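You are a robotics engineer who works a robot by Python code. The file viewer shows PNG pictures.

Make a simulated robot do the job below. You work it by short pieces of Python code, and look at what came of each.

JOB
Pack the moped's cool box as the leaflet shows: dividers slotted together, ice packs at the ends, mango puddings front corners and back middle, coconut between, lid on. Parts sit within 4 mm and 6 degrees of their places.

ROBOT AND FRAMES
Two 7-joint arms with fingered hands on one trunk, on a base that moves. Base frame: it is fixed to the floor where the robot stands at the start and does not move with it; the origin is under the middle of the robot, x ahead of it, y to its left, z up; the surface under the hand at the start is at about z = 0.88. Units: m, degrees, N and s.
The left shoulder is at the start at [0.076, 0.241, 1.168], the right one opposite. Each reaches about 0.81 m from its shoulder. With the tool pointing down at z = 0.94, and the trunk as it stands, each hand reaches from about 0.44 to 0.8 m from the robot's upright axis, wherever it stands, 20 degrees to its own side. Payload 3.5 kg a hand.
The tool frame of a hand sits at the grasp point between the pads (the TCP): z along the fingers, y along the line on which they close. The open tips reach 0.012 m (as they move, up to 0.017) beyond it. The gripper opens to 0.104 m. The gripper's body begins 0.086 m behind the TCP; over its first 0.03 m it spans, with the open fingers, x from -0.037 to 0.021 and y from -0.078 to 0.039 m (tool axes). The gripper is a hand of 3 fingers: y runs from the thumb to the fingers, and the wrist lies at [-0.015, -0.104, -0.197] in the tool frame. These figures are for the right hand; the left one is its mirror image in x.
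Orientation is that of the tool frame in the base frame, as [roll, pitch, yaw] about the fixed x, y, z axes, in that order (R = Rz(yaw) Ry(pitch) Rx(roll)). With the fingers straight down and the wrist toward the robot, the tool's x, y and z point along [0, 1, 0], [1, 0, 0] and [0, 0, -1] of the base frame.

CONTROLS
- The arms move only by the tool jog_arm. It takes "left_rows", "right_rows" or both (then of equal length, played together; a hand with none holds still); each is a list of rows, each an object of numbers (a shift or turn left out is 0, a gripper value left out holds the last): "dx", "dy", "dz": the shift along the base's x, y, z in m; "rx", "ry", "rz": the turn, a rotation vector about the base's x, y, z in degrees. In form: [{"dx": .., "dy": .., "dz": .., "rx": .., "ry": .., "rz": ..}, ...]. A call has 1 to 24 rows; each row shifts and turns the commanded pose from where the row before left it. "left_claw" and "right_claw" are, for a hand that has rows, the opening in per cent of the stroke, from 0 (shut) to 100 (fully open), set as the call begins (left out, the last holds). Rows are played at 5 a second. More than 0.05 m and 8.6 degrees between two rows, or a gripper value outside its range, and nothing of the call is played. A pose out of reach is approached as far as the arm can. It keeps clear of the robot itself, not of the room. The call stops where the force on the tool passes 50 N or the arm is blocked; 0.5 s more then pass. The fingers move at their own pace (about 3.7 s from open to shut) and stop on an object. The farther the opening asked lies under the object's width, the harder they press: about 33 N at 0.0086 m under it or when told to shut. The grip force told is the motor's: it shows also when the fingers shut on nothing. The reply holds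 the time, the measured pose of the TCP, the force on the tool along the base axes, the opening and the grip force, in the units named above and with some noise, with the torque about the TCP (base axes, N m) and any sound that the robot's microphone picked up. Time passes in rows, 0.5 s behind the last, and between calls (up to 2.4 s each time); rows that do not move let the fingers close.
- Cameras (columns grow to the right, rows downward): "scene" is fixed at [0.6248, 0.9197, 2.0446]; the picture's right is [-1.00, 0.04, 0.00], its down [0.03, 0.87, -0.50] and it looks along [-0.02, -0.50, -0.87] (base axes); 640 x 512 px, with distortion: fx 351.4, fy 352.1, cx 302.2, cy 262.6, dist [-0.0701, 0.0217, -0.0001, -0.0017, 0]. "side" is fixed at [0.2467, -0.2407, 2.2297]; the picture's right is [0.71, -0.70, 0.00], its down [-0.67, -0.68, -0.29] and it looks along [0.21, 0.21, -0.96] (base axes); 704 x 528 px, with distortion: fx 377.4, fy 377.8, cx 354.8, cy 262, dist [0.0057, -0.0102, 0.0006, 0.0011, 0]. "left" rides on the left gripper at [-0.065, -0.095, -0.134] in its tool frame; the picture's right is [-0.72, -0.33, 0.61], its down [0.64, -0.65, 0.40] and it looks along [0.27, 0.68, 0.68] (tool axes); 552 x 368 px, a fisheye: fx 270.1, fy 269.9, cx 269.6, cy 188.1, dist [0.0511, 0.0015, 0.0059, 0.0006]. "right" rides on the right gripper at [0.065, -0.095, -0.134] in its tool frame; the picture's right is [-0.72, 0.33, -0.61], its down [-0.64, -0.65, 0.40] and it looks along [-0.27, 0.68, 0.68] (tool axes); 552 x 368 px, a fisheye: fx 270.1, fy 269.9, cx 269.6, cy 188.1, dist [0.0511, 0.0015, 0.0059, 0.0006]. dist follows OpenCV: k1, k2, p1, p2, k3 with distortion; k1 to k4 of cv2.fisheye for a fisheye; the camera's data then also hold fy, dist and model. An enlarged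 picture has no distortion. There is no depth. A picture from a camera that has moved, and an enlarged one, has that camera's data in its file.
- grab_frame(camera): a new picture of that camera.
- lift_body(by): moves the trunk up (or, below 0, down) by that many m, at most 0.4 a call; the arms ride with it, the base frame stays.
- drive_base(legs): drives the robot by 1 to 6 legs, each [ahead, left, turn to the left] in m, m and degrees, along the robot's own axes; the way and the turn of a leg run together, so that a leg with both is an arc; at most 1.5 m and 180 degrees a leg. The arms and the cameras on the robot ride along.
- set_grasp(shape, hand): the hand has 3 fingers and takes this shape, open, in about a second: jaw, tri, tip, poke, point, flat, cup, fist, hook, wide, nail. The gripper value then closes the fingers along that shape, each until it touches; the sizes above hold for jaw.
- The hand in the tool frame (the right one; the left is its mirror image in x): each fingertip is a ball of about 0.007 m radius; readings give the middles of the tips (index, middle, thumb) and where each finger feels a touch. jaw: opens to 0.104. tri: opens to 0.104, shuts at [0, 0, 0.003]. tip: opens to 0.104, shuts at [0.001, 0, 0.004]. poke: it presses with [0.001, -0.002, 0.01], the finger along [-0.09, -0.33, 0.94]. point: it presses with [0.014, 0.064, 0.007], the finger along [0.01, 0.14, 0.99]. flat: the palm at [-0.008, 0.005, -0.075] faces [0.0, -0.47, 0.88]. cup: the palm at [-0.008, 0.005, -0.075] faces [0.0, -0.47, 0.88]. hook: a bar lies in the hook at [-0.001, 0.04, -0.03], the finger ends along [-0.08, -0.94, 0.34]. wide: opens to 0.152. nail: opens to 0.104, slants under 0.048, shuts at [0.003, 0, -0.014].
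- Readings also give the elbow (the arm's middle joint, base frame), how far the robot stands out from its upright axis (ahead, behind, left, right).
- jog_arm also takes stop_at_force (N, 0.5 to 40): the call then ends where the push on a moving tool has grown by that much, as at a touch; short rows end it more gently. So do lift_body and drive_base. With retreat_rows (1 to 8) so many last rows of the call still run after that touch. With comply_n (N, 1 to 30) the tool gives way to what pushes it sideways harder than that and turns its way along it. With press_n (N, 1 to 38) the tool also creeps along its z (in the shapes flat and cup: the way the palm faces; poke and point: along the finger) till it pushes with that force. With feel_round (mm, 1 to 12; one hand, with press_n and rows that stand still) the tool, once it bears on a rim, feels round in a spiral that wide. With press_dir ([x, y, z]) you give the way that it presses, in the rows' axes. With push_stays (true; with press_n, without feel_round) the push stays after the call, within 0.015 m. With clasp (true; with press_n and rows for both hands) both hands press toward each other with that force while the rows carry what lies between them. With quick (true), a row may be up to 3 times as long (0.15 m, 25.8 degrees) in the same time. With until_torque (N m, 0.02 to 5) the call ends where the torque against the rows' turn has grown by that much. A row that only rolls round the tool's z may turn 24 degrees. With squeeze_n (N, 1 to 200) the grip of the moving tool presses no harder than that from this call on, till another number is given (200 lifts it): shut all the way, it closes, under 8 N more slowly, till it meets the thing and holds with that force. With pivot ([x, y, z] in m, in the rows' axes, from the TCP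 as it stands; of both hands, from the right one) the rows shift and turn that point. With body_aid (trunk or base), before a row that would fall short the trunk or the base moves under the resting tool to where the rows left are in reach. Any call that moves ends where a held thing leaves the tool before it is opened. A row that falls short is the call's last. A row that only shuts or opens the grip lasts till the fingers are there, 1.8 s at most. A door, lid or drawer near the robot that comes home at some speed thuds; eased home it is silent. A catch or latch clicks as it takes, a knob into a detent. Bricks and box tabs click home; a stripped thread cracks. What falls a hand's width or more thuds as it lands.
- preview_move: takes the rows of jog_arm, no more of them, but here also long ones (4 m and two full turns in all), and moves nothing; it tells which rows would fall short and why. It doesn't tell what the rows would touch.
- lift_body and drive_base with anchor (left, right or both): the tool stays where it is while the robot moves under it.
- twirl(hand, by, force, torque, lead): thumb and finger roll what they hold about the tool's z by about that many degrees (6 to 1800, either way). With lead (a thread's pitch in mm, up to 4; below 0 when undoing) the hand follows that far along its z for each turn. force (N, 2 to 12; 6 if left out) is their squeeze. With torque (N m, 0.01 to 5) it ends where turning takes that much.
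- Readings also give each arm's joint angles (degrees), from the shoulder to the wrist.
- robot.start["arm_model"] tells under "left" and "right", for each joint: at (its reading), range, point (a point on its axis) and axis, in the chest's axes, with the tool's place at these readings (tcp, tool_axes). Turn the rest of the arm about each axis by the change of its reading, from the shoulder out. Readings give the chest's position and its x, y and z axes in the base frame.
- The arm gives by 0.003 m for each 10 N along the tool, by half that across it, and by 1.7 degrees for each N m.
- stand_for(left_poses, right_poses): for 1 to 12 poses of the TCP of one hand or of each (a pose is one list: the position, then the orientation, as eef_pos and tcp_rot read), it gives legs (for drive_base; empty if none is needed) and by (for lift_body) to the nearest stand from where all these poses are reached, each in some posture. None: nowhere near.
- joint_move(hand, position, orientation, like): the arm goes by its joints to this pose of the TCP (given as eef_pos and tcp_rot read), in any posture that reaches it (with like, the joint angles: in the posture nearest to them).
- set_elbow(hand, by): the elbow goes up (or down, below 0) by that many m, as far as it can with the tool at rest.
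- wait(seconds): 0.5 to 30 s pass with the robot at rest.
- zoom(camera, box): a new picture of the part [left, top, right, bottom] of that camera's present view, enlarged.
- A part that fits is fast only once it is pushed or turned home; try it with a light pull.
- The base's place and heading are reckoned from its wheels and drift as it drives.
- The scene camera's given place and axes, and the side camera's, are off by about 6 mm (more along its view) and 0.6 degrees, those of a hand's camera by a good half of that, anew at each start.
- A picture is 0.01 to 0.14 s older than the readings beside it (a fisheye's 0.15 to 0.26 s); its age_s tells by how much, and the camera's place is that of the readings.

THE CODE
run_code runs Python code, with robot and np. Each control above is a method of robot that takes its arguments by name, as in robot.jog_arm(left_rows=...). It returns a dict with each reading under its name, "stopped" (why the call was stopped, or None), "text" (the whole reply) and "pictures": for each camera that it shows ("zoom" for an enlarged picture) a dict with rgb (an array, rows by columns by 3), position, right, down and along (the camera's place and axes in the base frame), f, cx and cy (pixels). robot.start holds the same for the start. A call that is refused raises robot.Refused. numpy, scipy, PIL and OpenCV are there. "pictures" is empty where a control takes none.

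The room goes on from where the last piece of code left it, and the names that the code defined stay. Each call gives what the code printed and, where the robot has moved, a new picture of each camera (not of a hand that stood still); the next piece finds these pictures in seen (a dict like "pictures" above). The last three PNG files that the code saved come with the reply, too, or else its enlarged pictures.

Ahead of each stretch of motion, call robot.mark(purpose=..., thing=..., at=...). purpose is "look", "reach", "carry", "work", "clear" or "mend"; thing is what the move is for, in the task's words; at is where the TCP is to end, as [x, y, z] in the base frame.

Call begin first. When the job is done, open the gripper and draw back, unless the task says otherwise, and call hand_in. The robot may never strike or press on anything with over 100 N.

Request:
begin()

```text
The code runs in /workdir/runs/start0.
time_s: 0.0
left_eef_pos: [0.4445, 0.1355, 1.169]
left_tcp_rot: [180.0, 0.0, 90.0]
left_force: [-0.4, -0.5, 0.1]
left_wrist_torque: [0.03, 0.02, 0.02]
left_grip_width: 0.1037
left_finger_force: 0.1
left_shape: jaw
left_fingertips: [[-0.0053, 0.0579, 0.0031], [0.0112, 0.0585, 0.0041], [0.0, -0.0594, 0.0015]]
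left_joint angles: [107.4, 34.1, -56.3, 119.5, 76.3, -115.2, 75.3]
left_elbow: [0.3363, 0.3889, 1.2197]
right_eef_pos: [0.4058, -0.2408, 1.2328]
right_tcp_rot: [-180.0, 0.0, 90.0]
right_force: [0.1, 0.6, -0.1]
right_wrist_torque: [0.04, 0.02, -0.03]
right_grip_width: 0.1033
right_finger_force: 0.1
right_shape: jaw
right_fingertips: [[0.0066, 0.0589, 0.0039], [-0.0108, 0.0596, 0.0041], [0.0006, -0.0594, 0.0022]]
right_joint angles: [118.0, 52.7, -52.6, 118.6, 91.2, -115.2, 62.6]
right_elbow: [0.2627, -0.4666, 1.2483]
trunk travel left (down, up): [-0.265, 0.489]
robot x, y, heading: [0.001, -0.0017, 0.1]
stands out: [0.52, 0.24, 0.462, 0.541]
chest position: [0.0558, 0.0013, 1.1718]
chest axes: [[0.9876, 0.0, -0.1571], [0.0, 1.0, 0.0], [0.1571, 0.0, 0.9876]]
at 0 s; pictures: scene, right, left, side
```

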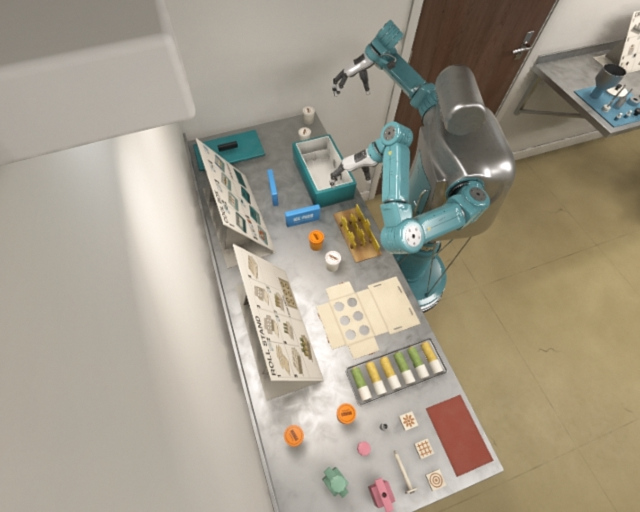

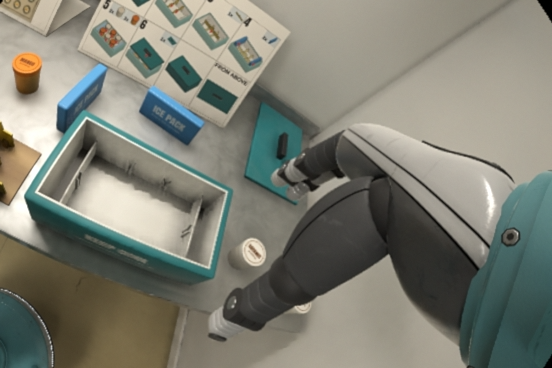

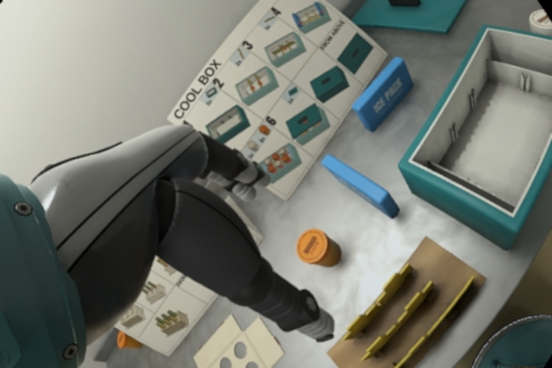

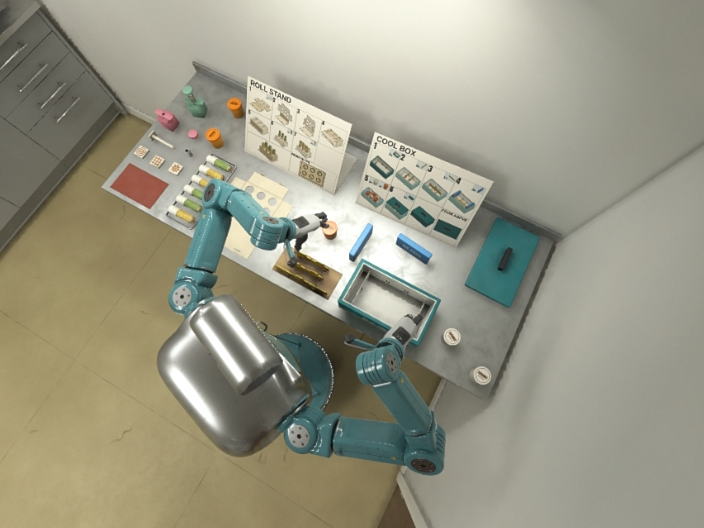

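```python
from PIL import Image
import cv2
print(robot.start.keys())
print({k:(v if k!='rgb' else v.shape) for k,v in robot.start['pictures']['side'].items()})
def Z(cam,box,name=None):
    r=robot.zoom(camera=cam,box=box)
    p=r['pictures']['zoom']
    if name: Image.fromarray(p['rgb']).save(name)
    return p
p=Z('side',[350,125,500,255],'a.png')
print({k:(v if k!='rgb' else v.shape) for k,v in p.items()})
p=Z('left',[160,0,400,200],'b.png')
p=Z('right',[80,0,300,130],'c.png')
```

```text
dict_keys(['stopped', 'text', 'time_s', 'left_eef_pos', 'left_tcp_rot', 'left_force', 'left_wrist_torque', 'left_grip_width', 'left_finger_force', 'left_shape', 'left_fingertips', 'left_joint angles', 'left_elbow', 'right_eef_pos', 'right_tcp_rot', 'right_force', 'right_wrist_torque', 'right_grip_width', 'right_finger_force', 'right_shape', 'right_fingertips', 'right_joint angles', 'right_elbow', 'trunk travel left (down, up)', 'robot x, y, heading', 'stands out', 'chest position', 'chest axes', 'pictures', 'arm_model'])
{'position': array([ 0.2467, -0.2407,  2.2297]), 'right': array([ 0.7115, -0.7027,  0.    ]), 'down': array([-0.6716, -0.6801, -0.2939]), 'along': array([ 0.2065,  0.2091, -0.9558]), 'f': 377.4, 'cx': 354.8, 'cy': 262.0, 'fy': 377.8, 'dist': array([ 0.0057, -0.0102,  0.0006,  0.0011,  0.    ]), 'model': 'radial', 'age_s': 0.048, 'rgb': (528, 704, 3)}
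{'position': array([ 0.2467, -0.2407,  2.2297]), 'right': array([ 0.7115, -0.7027,  0.    ]), 'down': array([-0.6716, -0.6801, -0.2939]), 'along': array([ 0.2065,  0.2091, -0.9558]), 'f': 1525.4, 'cx': 68.8, 'cy': 553.0, 'age_s': 0.048, 'rgb': (525, 704, 3)}
at 0 s; pictures: a.png, b.png, c.png
```

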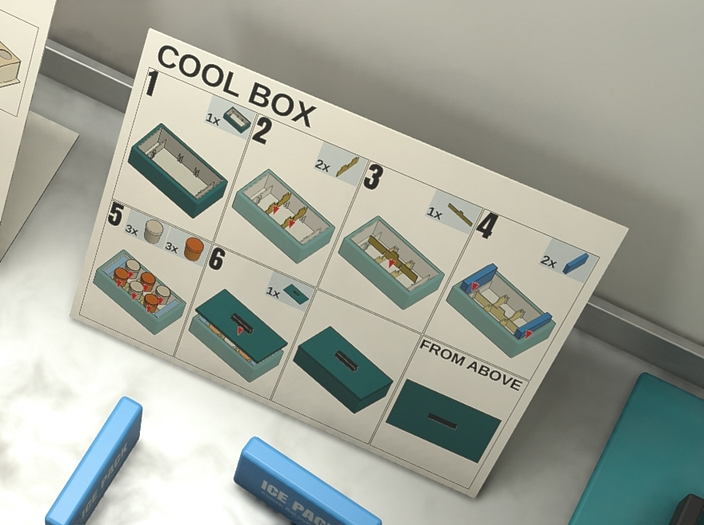

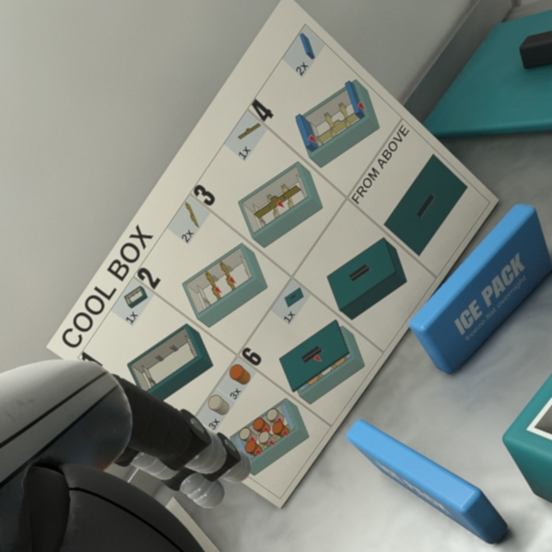

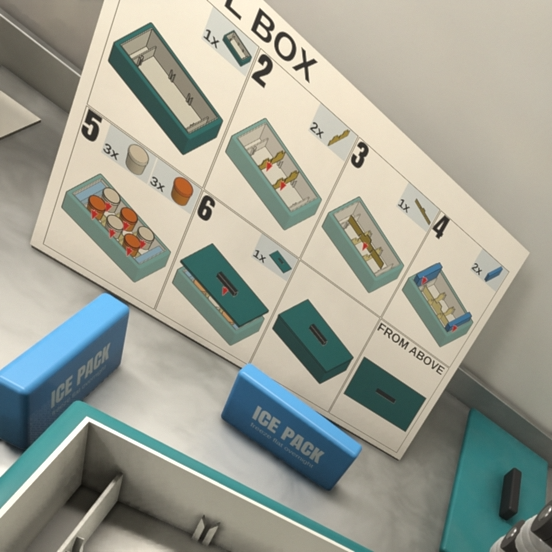

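```python
p1=Z('side',[392,150,428,195]);p2=Z('side',[418,160,454,205]);p3=Z('side',[445,172,490,217]);p4=Z('side',[356,172,396,212])
def cat(ps,name,h=None):
    ims=[p['rgb'] if isinstance(p,dict) else p for p in ps]
    H=max(i.shape[0] for i in ims)
    ims=[np.pad(i,((0,H-i.shape[0]),(0,4),(0,0))) for i in ims]
    Image.fromarray(np.hstack(ims)).save(name)
cat([p1,p2],'a.png');cat([p3,p4],'b.png')
p1=Z('left',[225,55,285,115]);p2=Z('left',[255,20,315,80]);p3=Z('left',[245,125,310,190])
cat([p1,p2,p3],'c.png')
```

```text
at 0 s; pictures: a.png, b.png, c.png
```

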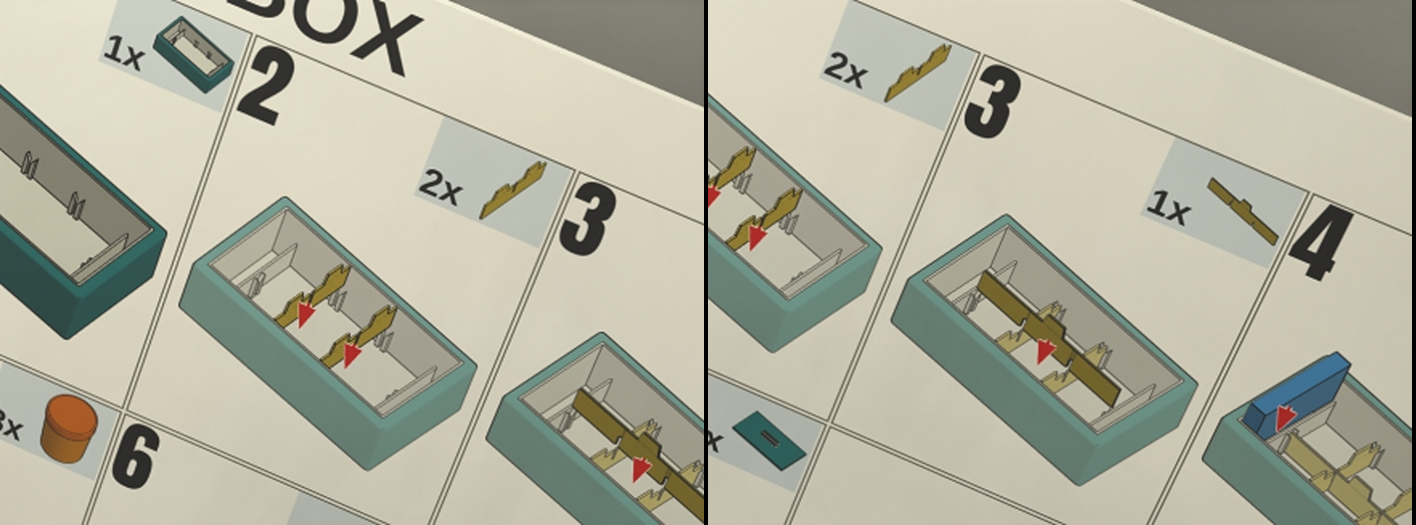

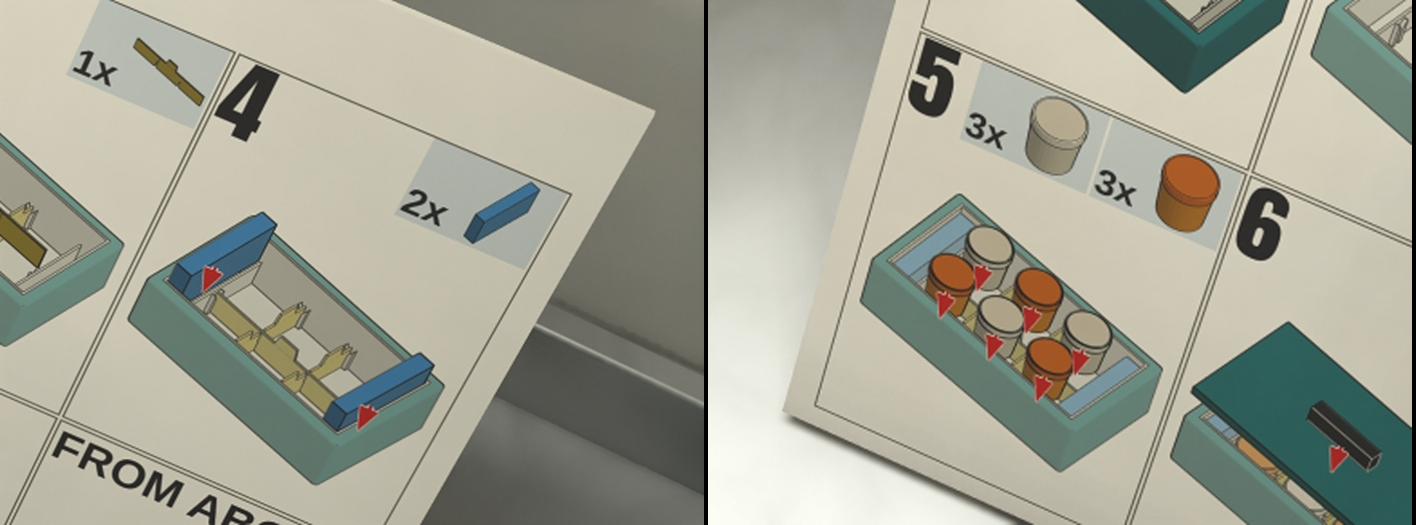

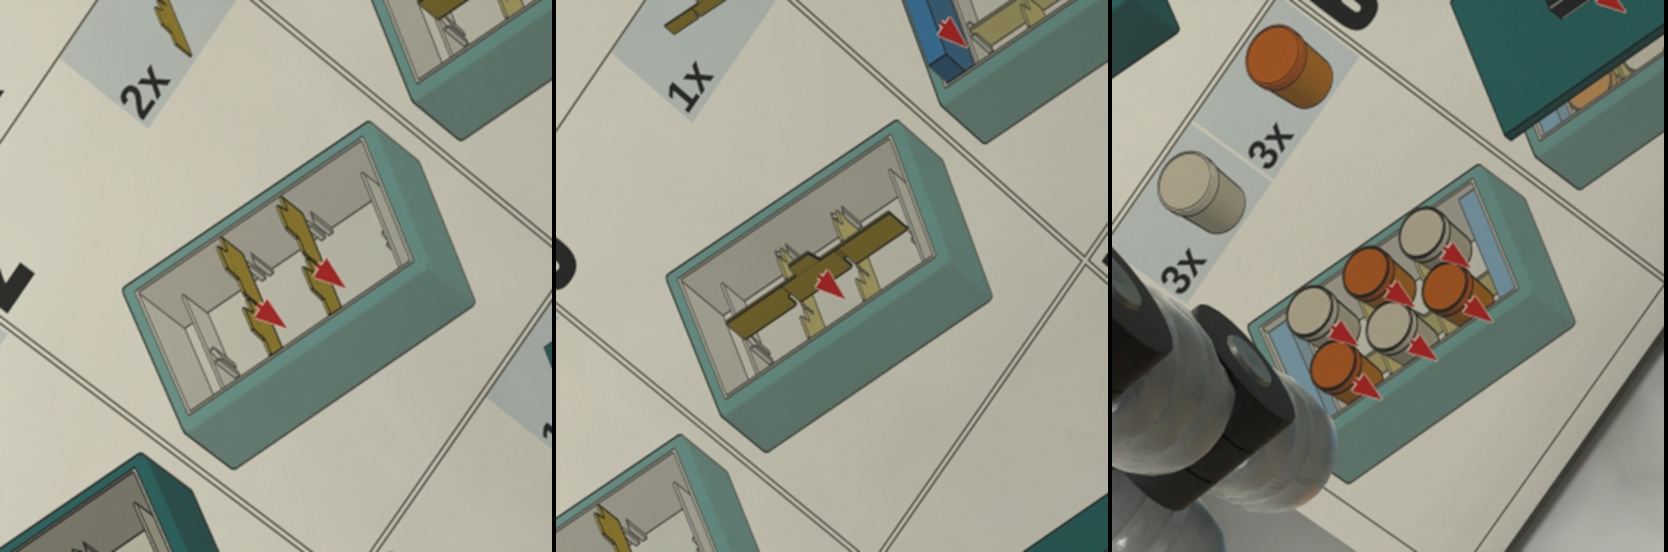

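```python
p1=Z('side',[330,250,450,355]);p2=Z('side',[265,230,355,305])
cat([p1,p2],'a.png')
p1=Z('scene',[280,120,370,210]);p2=Z('scene',[300,195,390,280])
cat([p1,p2],'b.png')
p1=Z('left',[320,220,500,368]);p2=Z('left',[390,10,552,260]);p3=Z('right',[15,90,245,300])
cat([p1,p2,p3],'c.png')
```

```text
at 0 s; pictures: a.png, b.png, c.png
```

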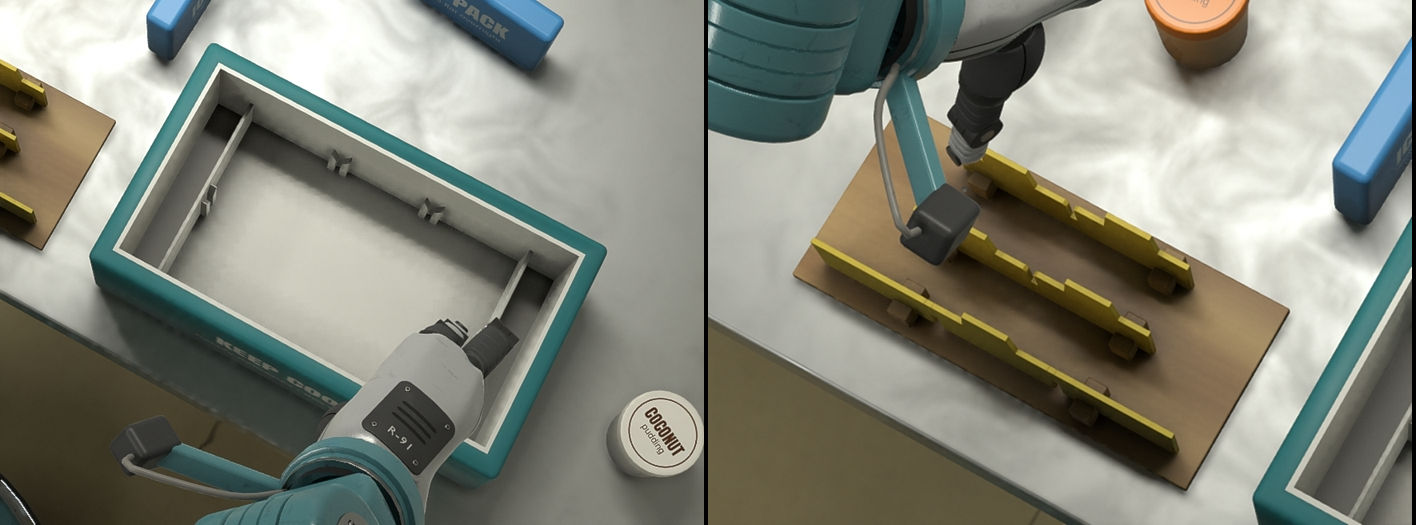

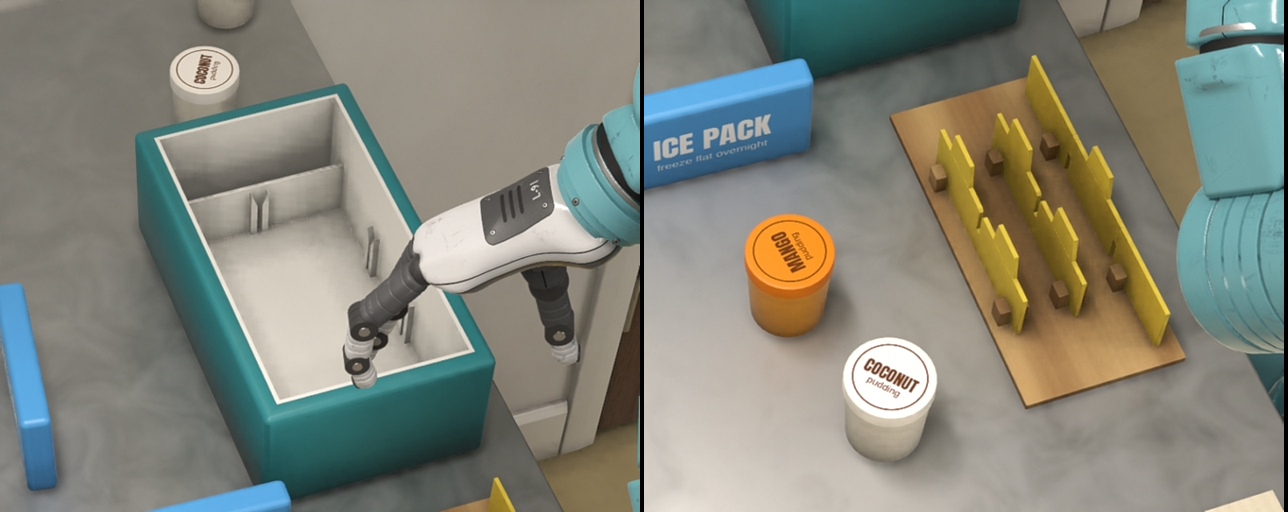

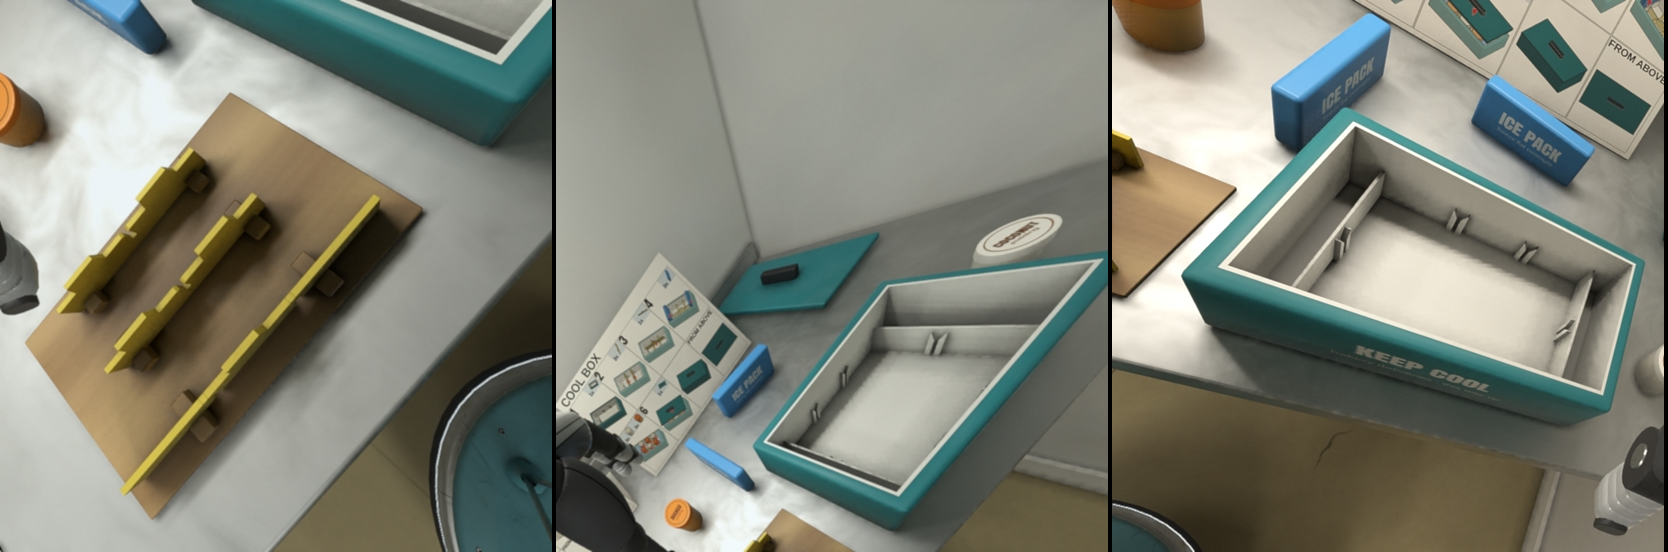

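```python
p1=Z('side',[150,80,260,165]);p2=Z('scene',[270,390,380,480])
cat([p1,p2],'a.png')
p1=Z('side',[430,210,560,400]);p2=Z('scene',[185,95,325,205])
cat([p1,p2],'b.png')
import json
print(json.dumps(robot.start['arm_model'],default=lambda o:o.tolist()))
for c,p in robot.start['pictures'].items(): print(c,{k:(v if k!='rgb' else v.shape) for k,v in p.items()})
```

```text
{"left": {"at": [107.41, 34.12, -56.27, 119.54, 76.27, -115.17, 75.32], "range": [[-66.0, 170.0], [-23.0, 147.0], [-147.0, 147.0], [2.0, 144.0], [-164.0, 164.0], [-115.0, 115.0], [-172.0, 172.0]], "point": [[0.02, 0.1735, 0.0], [0.02, 0.2405, 0.0], [0.0915, 0.2913, 0.0224], [0.2662, 0.3899, 0.094], [0.2769, 0.3162, 0.1506], [0.2491, 0.1504, 0.2378], [0.2886, 0.1504, 0.1996]], "axis": [[0.0, -1.0, 0.0], [-0.2993, 0.0, 0.9542], [-0.7899, -0.5609, -0.2478], [0.5461, -0.4597, -0.7003], [0.1469, 0.8756, -0.4603], [-0.6715, -0.2534, -0.6963], [-0.7198, 0.0, 0.6942]], "slides": [false, false, false, false, false, false, false], "tcp": [0.3832, 0.1353, 0.0594], "tool_axes": [[0.0, 1.0, 0.0], [0.9876, 0.0, 0.1571], [0.1571, 0.0, -0.9876]]}, "right": {"at": [118.05, 52.69, -52.62, 118.56, 91.17, -115.17, 62.56], "range": [[-66.0, 170.0], [-23.0, 147.0], [-147.0, 147.0], [2.0, 144.0], [-164.0, 164.0], [-115.0, 115.0], [-172.0, 172.0]], "point": [[0.02, -0.1735, 0.0], [0.02, -0.2405, 0.0], [0.0684, -0.3125, 0.0258], [0.1892, -0.4666, 0.1099], [0.2049, -0.4085, 0.1816], [0.2018, -0.2564, 0.2943], [0.2414, -0.2564, 0.2561]], "axis": [[0.0, -1.0, 0.0], [0.4702, 0.0, -0.8825], [0.5349, -0.7954, 0.285], [-0.7998, -0.368, 0.4742], [-0.0166, 0.8033, 0.5954], [0.6162, -0.4607, 0.6388], [0.7197, 0.0, -0.6942]], "slides": [false, false, false, false, false, false, false], "tcp": [0.3359, -0.2413, 0.1159], "tool_axes": [[-0.0001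, 1.0, -0.0001], [0.9876, 0.0001, 0.157], [0.157, -0.0001, -0.9876]]}}
scene {'position': array([0.6248, 0.9197, 2.0446]), 'right': array([-0.9993,  0.0381,  0.    ]), 'down': array([ 0.0331,  0.8678, -0.4957]), 'along': array([-0.0189, -0.4954, -0.8685]), 'f': 351.4, 'cx': 302.2, 'cy': 262.6, 'fy': 352.1, 'dist': array([-0.0701,  0.0217, -0.0001, -0.0017,  0.    ]), 'model': 'radial', 'age_s': 0.052, 'rgb': (512, 640, 3)}
right {'position': array([ 0.3106, -0.1767,  1.3662]), 'right': array([ 0.3259, -0.7196,  0.6131]), 'down': array([-0.6524, -0.6406, -0.4051]), 'along': array([ 0.6842, -0.268 , -0.6783]), 'f': 270.1, 'cx': 269.6, 'cy': 188.1, 'fy': 269.9, 'dist': array([0.0511, 0.0015, 0.0059, 0.0006]), 'model': 'fisheye', 'age_s': 0.223, 'rgb': (368, 552, 3)}
left {'position': array([0.3495, 0.0694, 1.3034]), 'right': array([-0.3262, -0.7193, -0.6134]), 'down': array([-0.6537,  0.6403, -0.4034]), 'along': array([ 0.6829,  0.2694, -0.679 ]), 'f': 270.1, 'cx': 269.6, 'cy': 188.1, 'fy': 269.9, 'dist': array([0.0511, 0.0015, 0.0059, 0.0006]), 'model': 'fisheye', 'age_s': 0.168, 'rgb': (368, 552, 3)}
side {'position': array([ 0.2467, -0.2407,  2.2297]), 'right': array([ 0.7115, -0.7027,  0.    ]), 'down': array([-0.6716, -0.6801, -0.2939]), 'along': array([ 0.2065,  0.2091, -0.9558]), 'f': 377.4, 'cx': 354.8, 'cy': 262.0, 'fy': 377.8, 'dist': array([ 0.0057, -0.0102,  0.0006,  0.0011,  0.    ]), 'model': 'radial', 'age_s': 0.048, 'rgb': (528, 704, 3)}
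at 0 s; pictures: a.png, b.png
```

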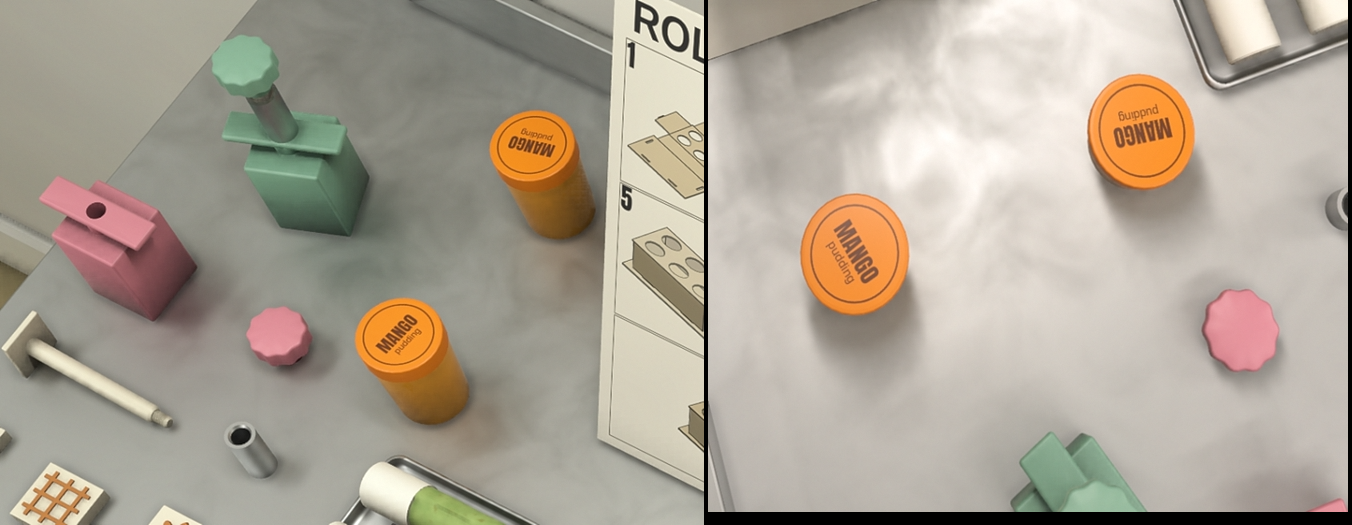

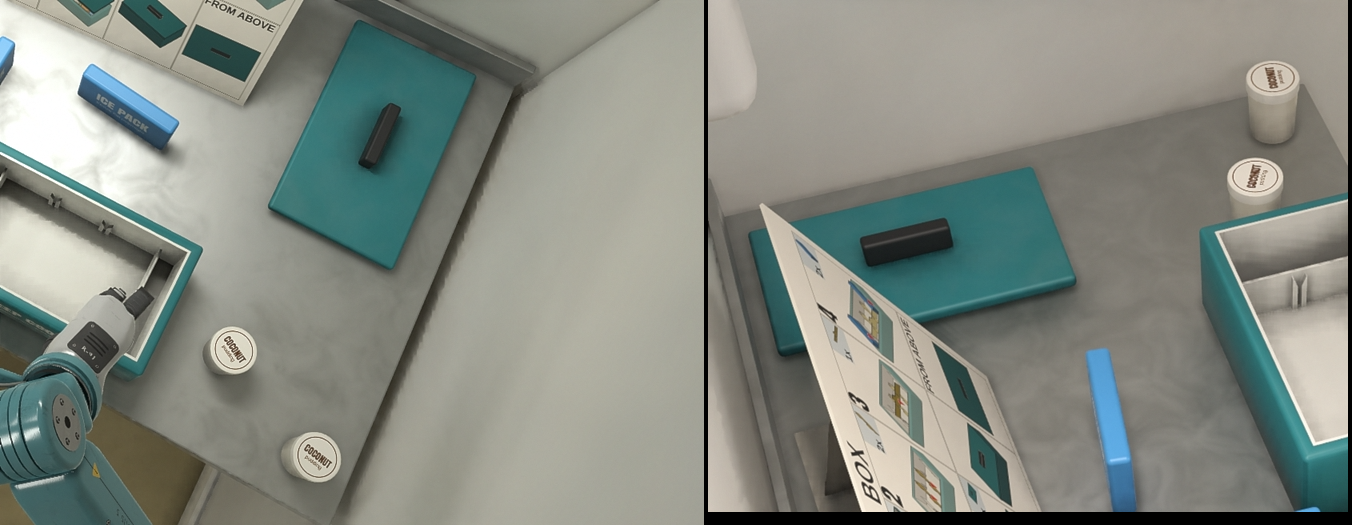

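```python
from scipy.spatial.transform import Rotation as Rot
from scipy.optimize import least_squares
from PIL import ImageDraw
np.set_printoptions(precision=4,suppress=True,linewidth=160)
def camR(p): 
    R=np.array([p['right'],p['down'],p['along']],float)
    U,_,Vt=np.linalg.svd(R); return U@Vt
def proj(p,P):
    P=np.atleast_2d(np.array(P,float))
    q=(P-p['position'])@camR(p).T
    x=q[:,0]/q[:,2]; y=q[:,1]/q[:,2]
    fy=p.get('fy',p['f']); m=p.get('model')
    if m=='radial':
        k1,k2,p1,p2,k3=p['dist']; r2=x*x+y*y; s=1+k1*r2+k2*r2**2+k3*r2**3
        x,y=x*s+2*p1*x*y+p2*(r2+2*x*x), y*s+p1*(r2+2*y*y)+2*p2*x*y
    elif m=='fisheye':
        r=np.hypot(q[:,0],q[:,1]); t=np.arctan2(r,q[:,2]); k=p['dist']
        td=t*(1+k[0]*t**2+k[1]*t**4+k[2]*t**6+k[3]*t**8)
        x=q[:,0]/np.maximum(r,1e-12)*td; y=q[:,1]/np.maximum(r,1e-12)*td
    return np.stack([p['f']*x+p['cx'],fy*y+p['cy']],1)
def ray(p,uv):
    uv=np.atleast_2d(np.array(uv,float))
    K=np.array([[p['f'],0,p['cx']],[0,p.get('fy',p['f']),p['cy']],[0,0,1.]])
    m=p.get('model')
    if m=='radial': n=cv2.undistortPoints(uv.reshape(-1,1,2),K,np.array(p['dist'],float)).reshape(-1,2)
    elif m=='fisheye': n=cv2.fisheye.undistortPoints(uv.reshape(-1,1,2),K,np.array(p['dist'],float)).reshape(-1,2)
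    else: n=(uv-[K[0,2],K[1,2]])/[K[0,0],K[1,1]]
    d=np.c_[n,np.ones(len(n))]@camR(p)
    return d/np.linalg.norm(d,axis=1,keepdims=True)
def onz(p,uv,z):
    d=ray(p,uv); t=(z-p['position'][2])/d[:,2]
    return p['position']+d*t[:,None]
def tri(obs):
    A=np.zeros((3,3)); b=np.zeros(3)
    for p,uv in obs:
        d=ray(p,uv)[0]; M=np.eye(3)-np.outer(d,d); A+=M; b+=M@p['position']
    return np.linalg.solve(A,b)
S0=robot.start['pictures']
sd=S0['side']; sc=S0['scene']
for n,a,b in [('tableFL',(103,187),(504,470)),('mango1',(330,229),(316,237)),('mango2',(213,135),(346,413)),('mango3',(234,104),(294,435)),('coco2',(452,337),(304,132)),('coco3',(482,376),(308,111)),('boxBL',(362,260),(319,192)),('lidh',(505,259),(228,146))]:
    print(n,tri([(sd,a),(sc,b)]))
print(onz(sd,[(103,187),(490,397),(556,243),(196,72)],0.88))
print(onz(sc,[(333,259)],0.94))
```

```text
tableFL [0.0403 0.9783 0.8902]
mango1 [0.5458 0.1906 0.9552]
mango2 [0.4924 0.8044 0.9542]
mango3 [0.6442 0.8573 0.9576]
coco2 [ 0.5663 -0.3732  0.9677]
coco3 [ 0.5413 -0.521   0.968 ]
boxBL [0.5293 0.0158 1.0065]
lidh [ 0.9133 -0.3276  0.9413]
[[ 0.0429  0.9842  0.88  ]
 [ 0.5283 -0.6026  0.88  ]
 [ 1.1341 -0.4276  0.88  ]
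 [ 0.6557  1.176   0.88  ]]
[[0.488  0.2789 0.94  ]]
at 0 s; pictures: none, as the robot has not moved
```

```python
PIC={}
def gridimg(p,step=50,scale=2,box=None):
    im=p['rgb'] if isinstance(p,dict) else p
    x0,y0,x1,y1=box if box else (0,0,im.shape[1],im.shape[0])
    I=Image.fromarray(im[y0:y1,x0:x1]).resize((int((x1-x0)*scale),int((y1-y0)*scale)),Image.BICUBIC)
    d=ImageDraw.Draw(I)
    for x in range((x0//step+1)*step,x1,step):
        X=(x-x0+.5)*scale; d.line([(X,0),(X,8)],fill=(255,0,0)); d.text((X+2,8),str(x),fill=(255,0,0))
        for y in range((y0//step+1)*step,y1,step):
            Y=(y-y0+.5)*scale; d.line([(X-2,Y),(X+2,Y)],fill=(255,0,0)); d.line([(X,Y-2),(X,Y+2)],fill=(255,0,0))
    for y in range((y0//step+1)*step,y1,step):
        Y=(y-y0+.5)*scale; d.line([(0,Y),(8,Y)],fill=(255,0,0)); d.text((10,Y-5),str(y),fill=(255,0,0))
    return np.array(I)
PIC['sd_box']=Z('side',[330,255,447,352])
PIC['sc_box']=Z('scene',[272,125,379,210])
PIC['r_box']=Z('right',[25,100,240,290])
PIC['l_box']=Z('left',[400,15,552,225])
for k,n in [('sd_box','a.png'),('sc_box','b.png')]: Image.fromarray(gridimg(PIC[k])).save(n)
cat([gridimg(PIC['r_box'],scale=1.6),gridimg(PIC['l_box'],scale=1.6)],'c.png')
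for k,p in PIC.items(): print(k,{a:(v if a!='rgb' else v.shape) for a,v in p.items()})
```

```text
sd_box {'position': array([ 0.2467, -0.2407,  2.2297]), 'right': array([ 0.7115, -0.7027,  0.    ]), 'down': array([-0.6716, -0.6801, -0.2939]), 'along': array([ 0.2065,  0.2091, -0.9558]), 'f': 2045.5, 'cx': 169.6, 'cy': 37.9, 'age_s': 0.048, 'rgb': (525, 704, 3)}
sc_box {'position': array([0.6248, 0.9197, 2.0446]), 'right': array([-0.9993,  0.0381,  0.    ]), 'down': array([ 0.0331,  0.8678, -0.4957]), 'along': array([-0.0189, -0.4954, -0.8685]), 'f': 2073.8, 'cx': 179.5, 'cy': 822.0, 'age_s': 0.052, 'rgb': (512, 640, 3)}
r_box {'position': array([ 0.3106, -0.1767,  1.3662]), 'right': array([ 0.3259, -0.7196,  0.6131]), 'down': array([-0.6524, -0.6406, -0.4051]), 'along': array([ 0.6842, -0.268 , -0.6783]), 'f': 484.6, 'cx': 605.1, 'cy': 257.2, 'age_s': 0.223, 'rgb': (552, 552, 3)}
l_box {'position': array([0.3495, 0.0694, 1.3034]), 'right': array([-0.3262, -0.7193, -0.6134]), 'down': array([-0.6537,  0.6403, -0.4034]), 'along': array([ 0.6829,  0.2694, -0.679 ]), 'f': 235.4, 'cx': 47.0, 'cy': 504.6, 'age_s': 0.168, 'rgb': (552, 552, 3)}
at 0 s; pictures: a.png, b.png, c.png
```

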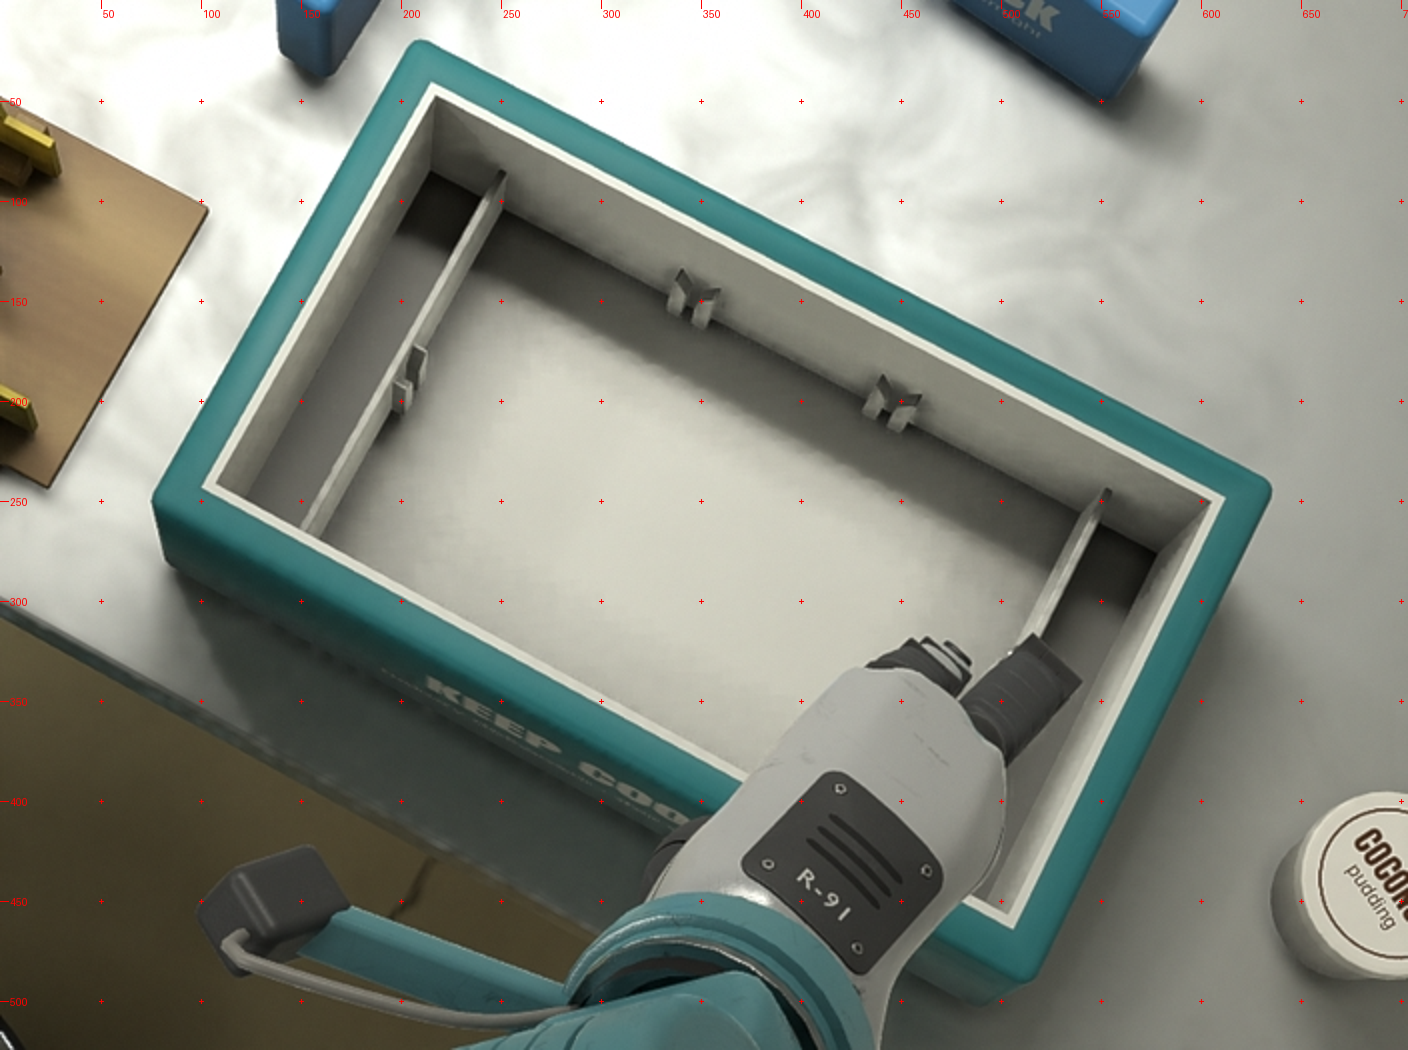

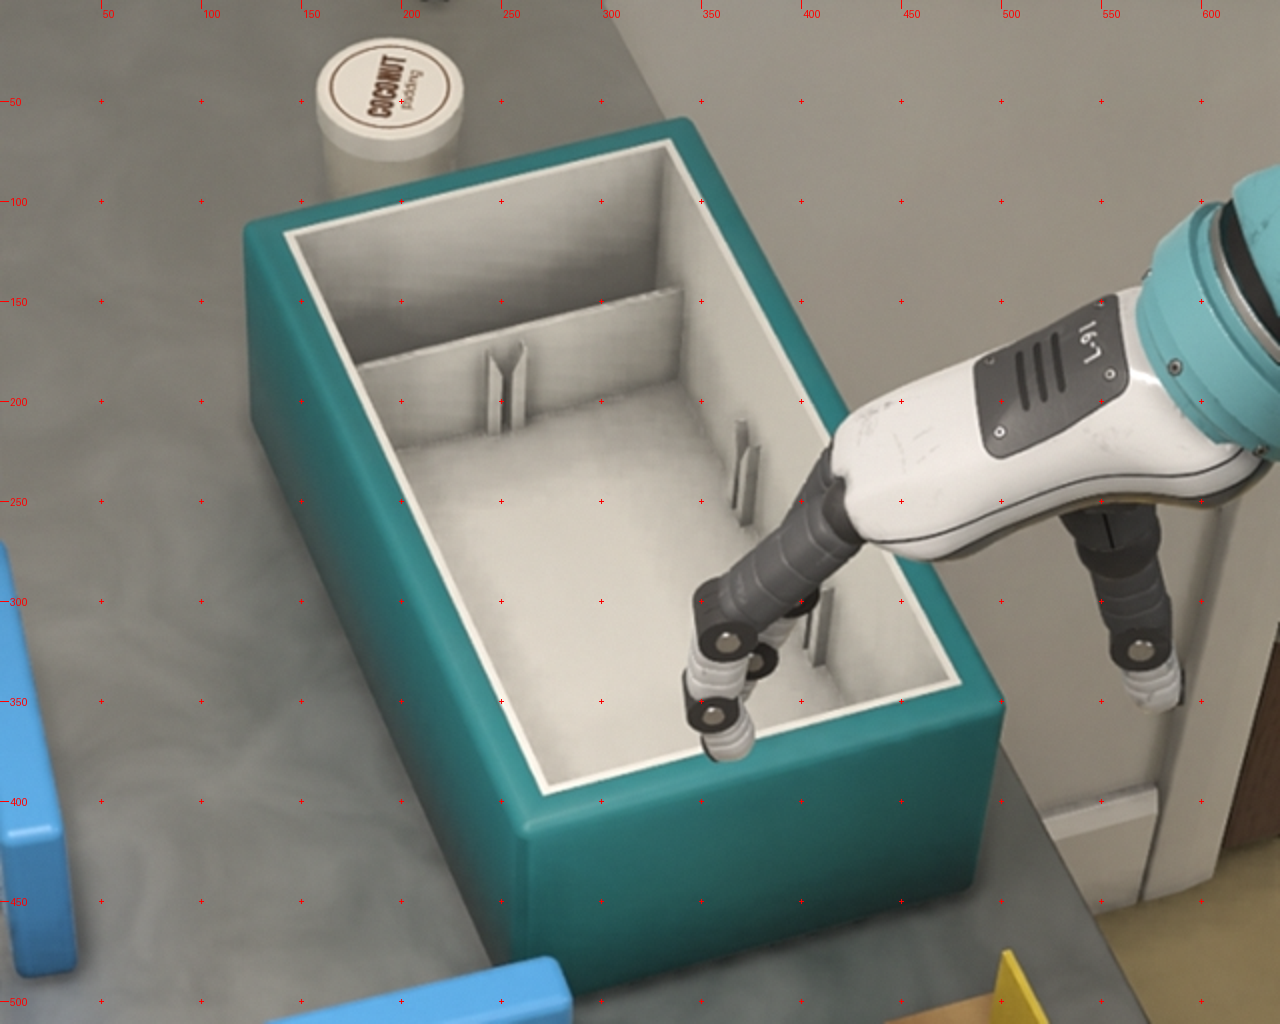

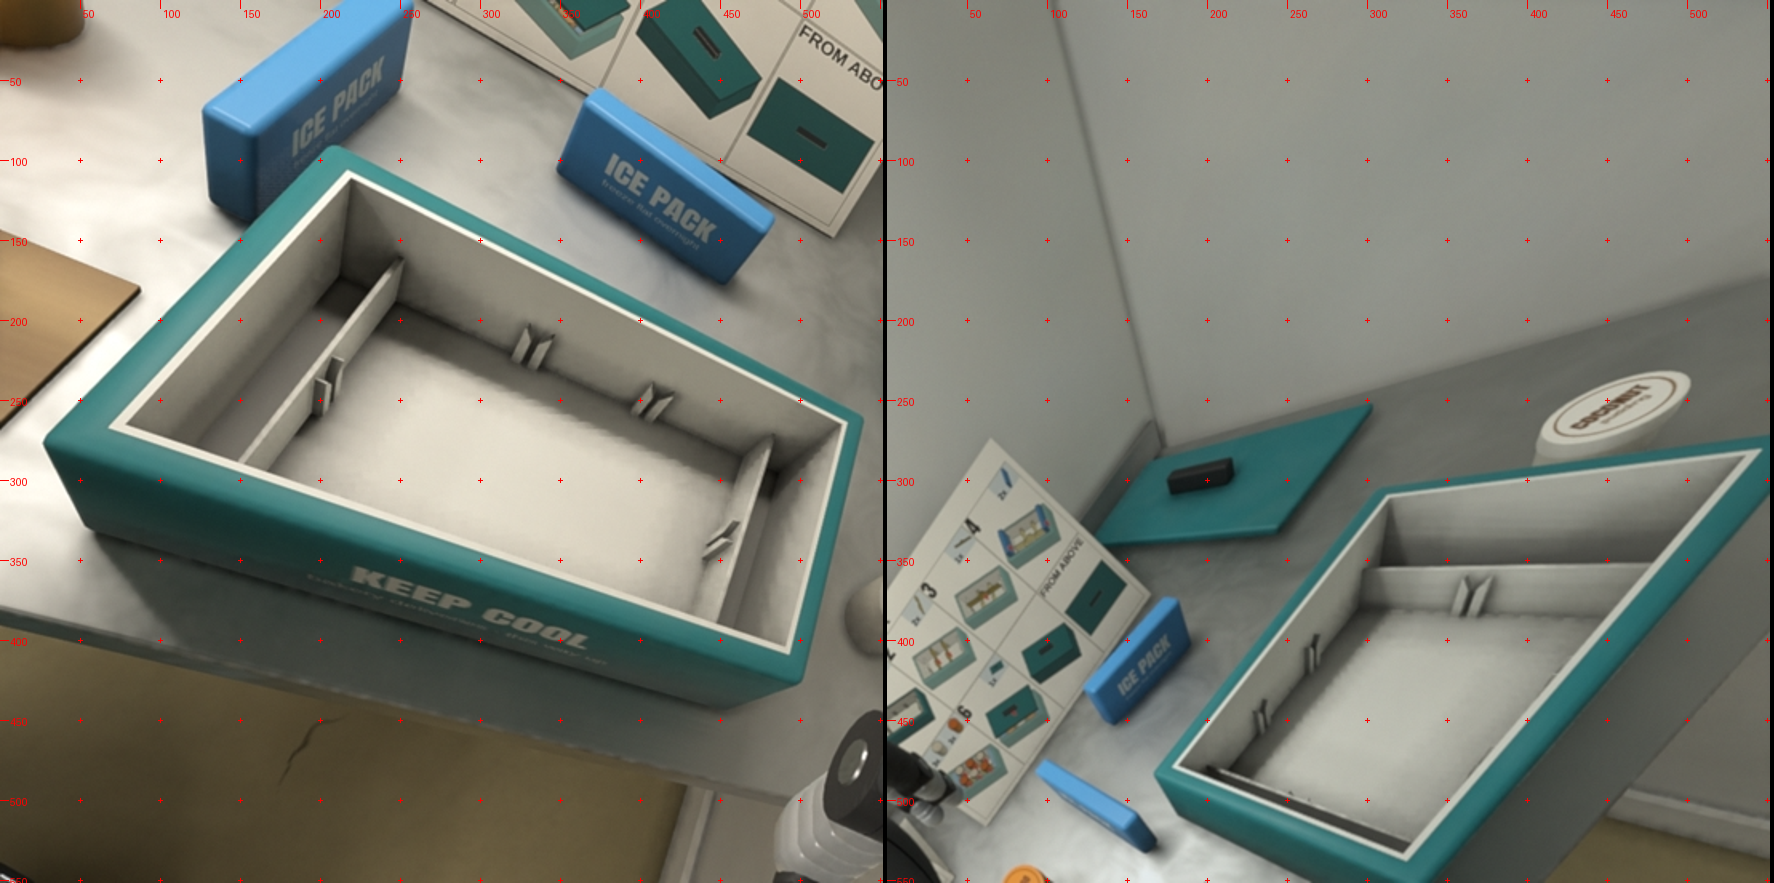

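```python
from scipy.ndimage import map_coordinates, gaussian_filter1d, gaussian_filter
def edgepts(g,a,b,w=3,sign=0,t0=.06,t1=.94,n=None):
    a=np.array(a,float);b=np.array(b,float);L=np.linalg.norm(b-a);t=(b-a)/L;nn=np.array([-t[1],t[0]])
    n=n or max(8,int(L/2)); s=np.arange(-w-1,w+1.01,.1); out=[];st=[]
    for f in np.linspace(t0,t1,n):
        c=a+(b-a)*f
        if not(w+1<c[0]<g.shape[1]-w-2 and w+1<c[1]<g.shape[0]-w-2): continue
        pr=0
        for o in(-.7,0,.7):
            q=c+o*t+s[:,None]*nn; pr=pr+map_coordinates(g,[q[:,1],q[:,0]],order=1)
        d=gaussian_filter1d(pr/3,6,order=1)*10
        d=np.abs(d) if sign==0 else d*sign
        i=10+np.argmax(d[10:-10])
        if i<=10 or i>=len(s)-11: continue
        out.append(c+s[i]*nn); st.append(d[i])
    return np.array(out),np.array(st)
def fitline(P,st=None,tol=.5):
    if st is not None: P=P[st>.4*np.percentile(st,75)]
    rng=np.random.default_rng(0);best=None
    for _ in range(200):
        i,j=rng.choice(len(P),2,replace=False); t=P[j]-P[i]
        if np.linalg.norm(t)<2: continue
        n=np.array([-t[1],t[0]])/np.linalg.norm(t); m=np.abs((P-P[i])@n)<tol
        if best is None or m.sum()>best.sum(): best=m
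    for _ in range(2):
        Q=P[best];c=Q.mean(0);n=np.linalg.svd(Q-c)[2][1];best=np.abs((P-c)@n)<tol
    return np.r_[n,-n@c],P[best]
def quad(g,pts,w=3,inside=+1):
    pts=np.array(pts,float);c=pts.mean(0);Ls=[]
    for i in range(len(pts)):
        a,b=pts[i],pts[(i+1)%len(pts)];t=b-a;nn=np.array([-t[1],t[0]])
        sg=inside*np.sign(nn@(c-a))
        P,st=edgepts(g,a,b,w,sg);Ls.append(fitline(P,st)[0])
    o=[]
    for i in range(len(pts)):
        x=np.cross(Ls[i-1],Ls[i]);o.append(x[:2]/x[2])
    return np.array(o)
def red(p): return p['rgb'][:,:,0].astype(float)
# order BL, BR, FR, FL
RIM={'sd_box':[(215,40.5),(612,247.5),(506,463),(100,242)],
'sc_box':[(271,397.5),(140.5,115.5),(334,68),(480,341)],
'r_box':[(217,106),(529.5,264),(493.5,408.5),(67,267)],
'l_box':[(177.5,479.5),(312.5,308.5),(547,280),(326,537)]}
for k in RIM:
    q=quad(red(PIC[k]),RIM[k],2.5); print(k,(q-RIM[k]).round(1).tolist()); RIM[k]=q
for ks in (['sd_box','sc_box'],['r_box','l_box'],list(RIM)):
    X=np.array([tri([(PIC[k],RIM[k][i]) for k in ks]) for i in range(4)]);print(ks);print(X,[np.linalg.norm(X[i]-X[i-1]).round(4) for i in range(4)])
PIC['sd_rack']=Z('side',[262,215,379,303])
PIC['sc_rack']=Z('scene',[295,192,402,277])
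PIC['l_rack']=Z('left',[325,225,495,368])
for k,n in [('sd_rack','a.png'),('sc_rack','b.png'),('l_rack','c.png')]: Image.fromarray(gridimg(PIC[k])).save(n)
```

```text
sd_box [[0.2, -0.2], [0.6, 0.8], [0.1, 1.4], [0.0, 1.3]]
sc_box [[-0.1, -0.1], [0.3, 0.1], [0.7, 0.6], [0.7, 0.6]]
r_box [[-0.3, -0.5], [0.1, -0.5], [-0.5, 0.5], [-0.3, -0.0]]
l_box [[-0.4, -0.2], [-0.6, 0.1], [0.5, -0.3], [-1.5, 1.1]]
['sd_box', 'sc_box']
[[ 0.5306  0.0068  1.002 ]
 [ 0.6082 -0.2567  1.0053]
 [ 0.4664 -0.2985  1.007 ]
 [ 0.3886 -0.0354  1.0032]] [np.float64(0.1481), np.float64(0.2747), np.float64(0.1478), np.float64(0.2744)]
['r_box', 'l_box']
[[ 0.5346  0.0061  0.9913]
 [ 0.6107 -0.2557  0.9908]
 [ 0.4699 -0.2961  0.9916]
 [ 0.3942 -0.0348  0.992 ]] [np.float64(0.1462), np.float64(0.2727), np.float64(0.1465), np.float64(0.2721)]
['sd_box', 'sc_box', 'r_box', 'l_box']
[[ 0.5309  0.0056  0.9983]
 [ 0.6083 -0.2561  0.9974]
 [ 0.4673 -0.2964  0.9997]
 [ 0.3907 -0.0353  1.0007]] [np.float64(0.1461), np.float64(0.273), np.float64(0.1467), np.float64(0.2721)]
at 0 s; pictures: a.png, b.png, c.png
```

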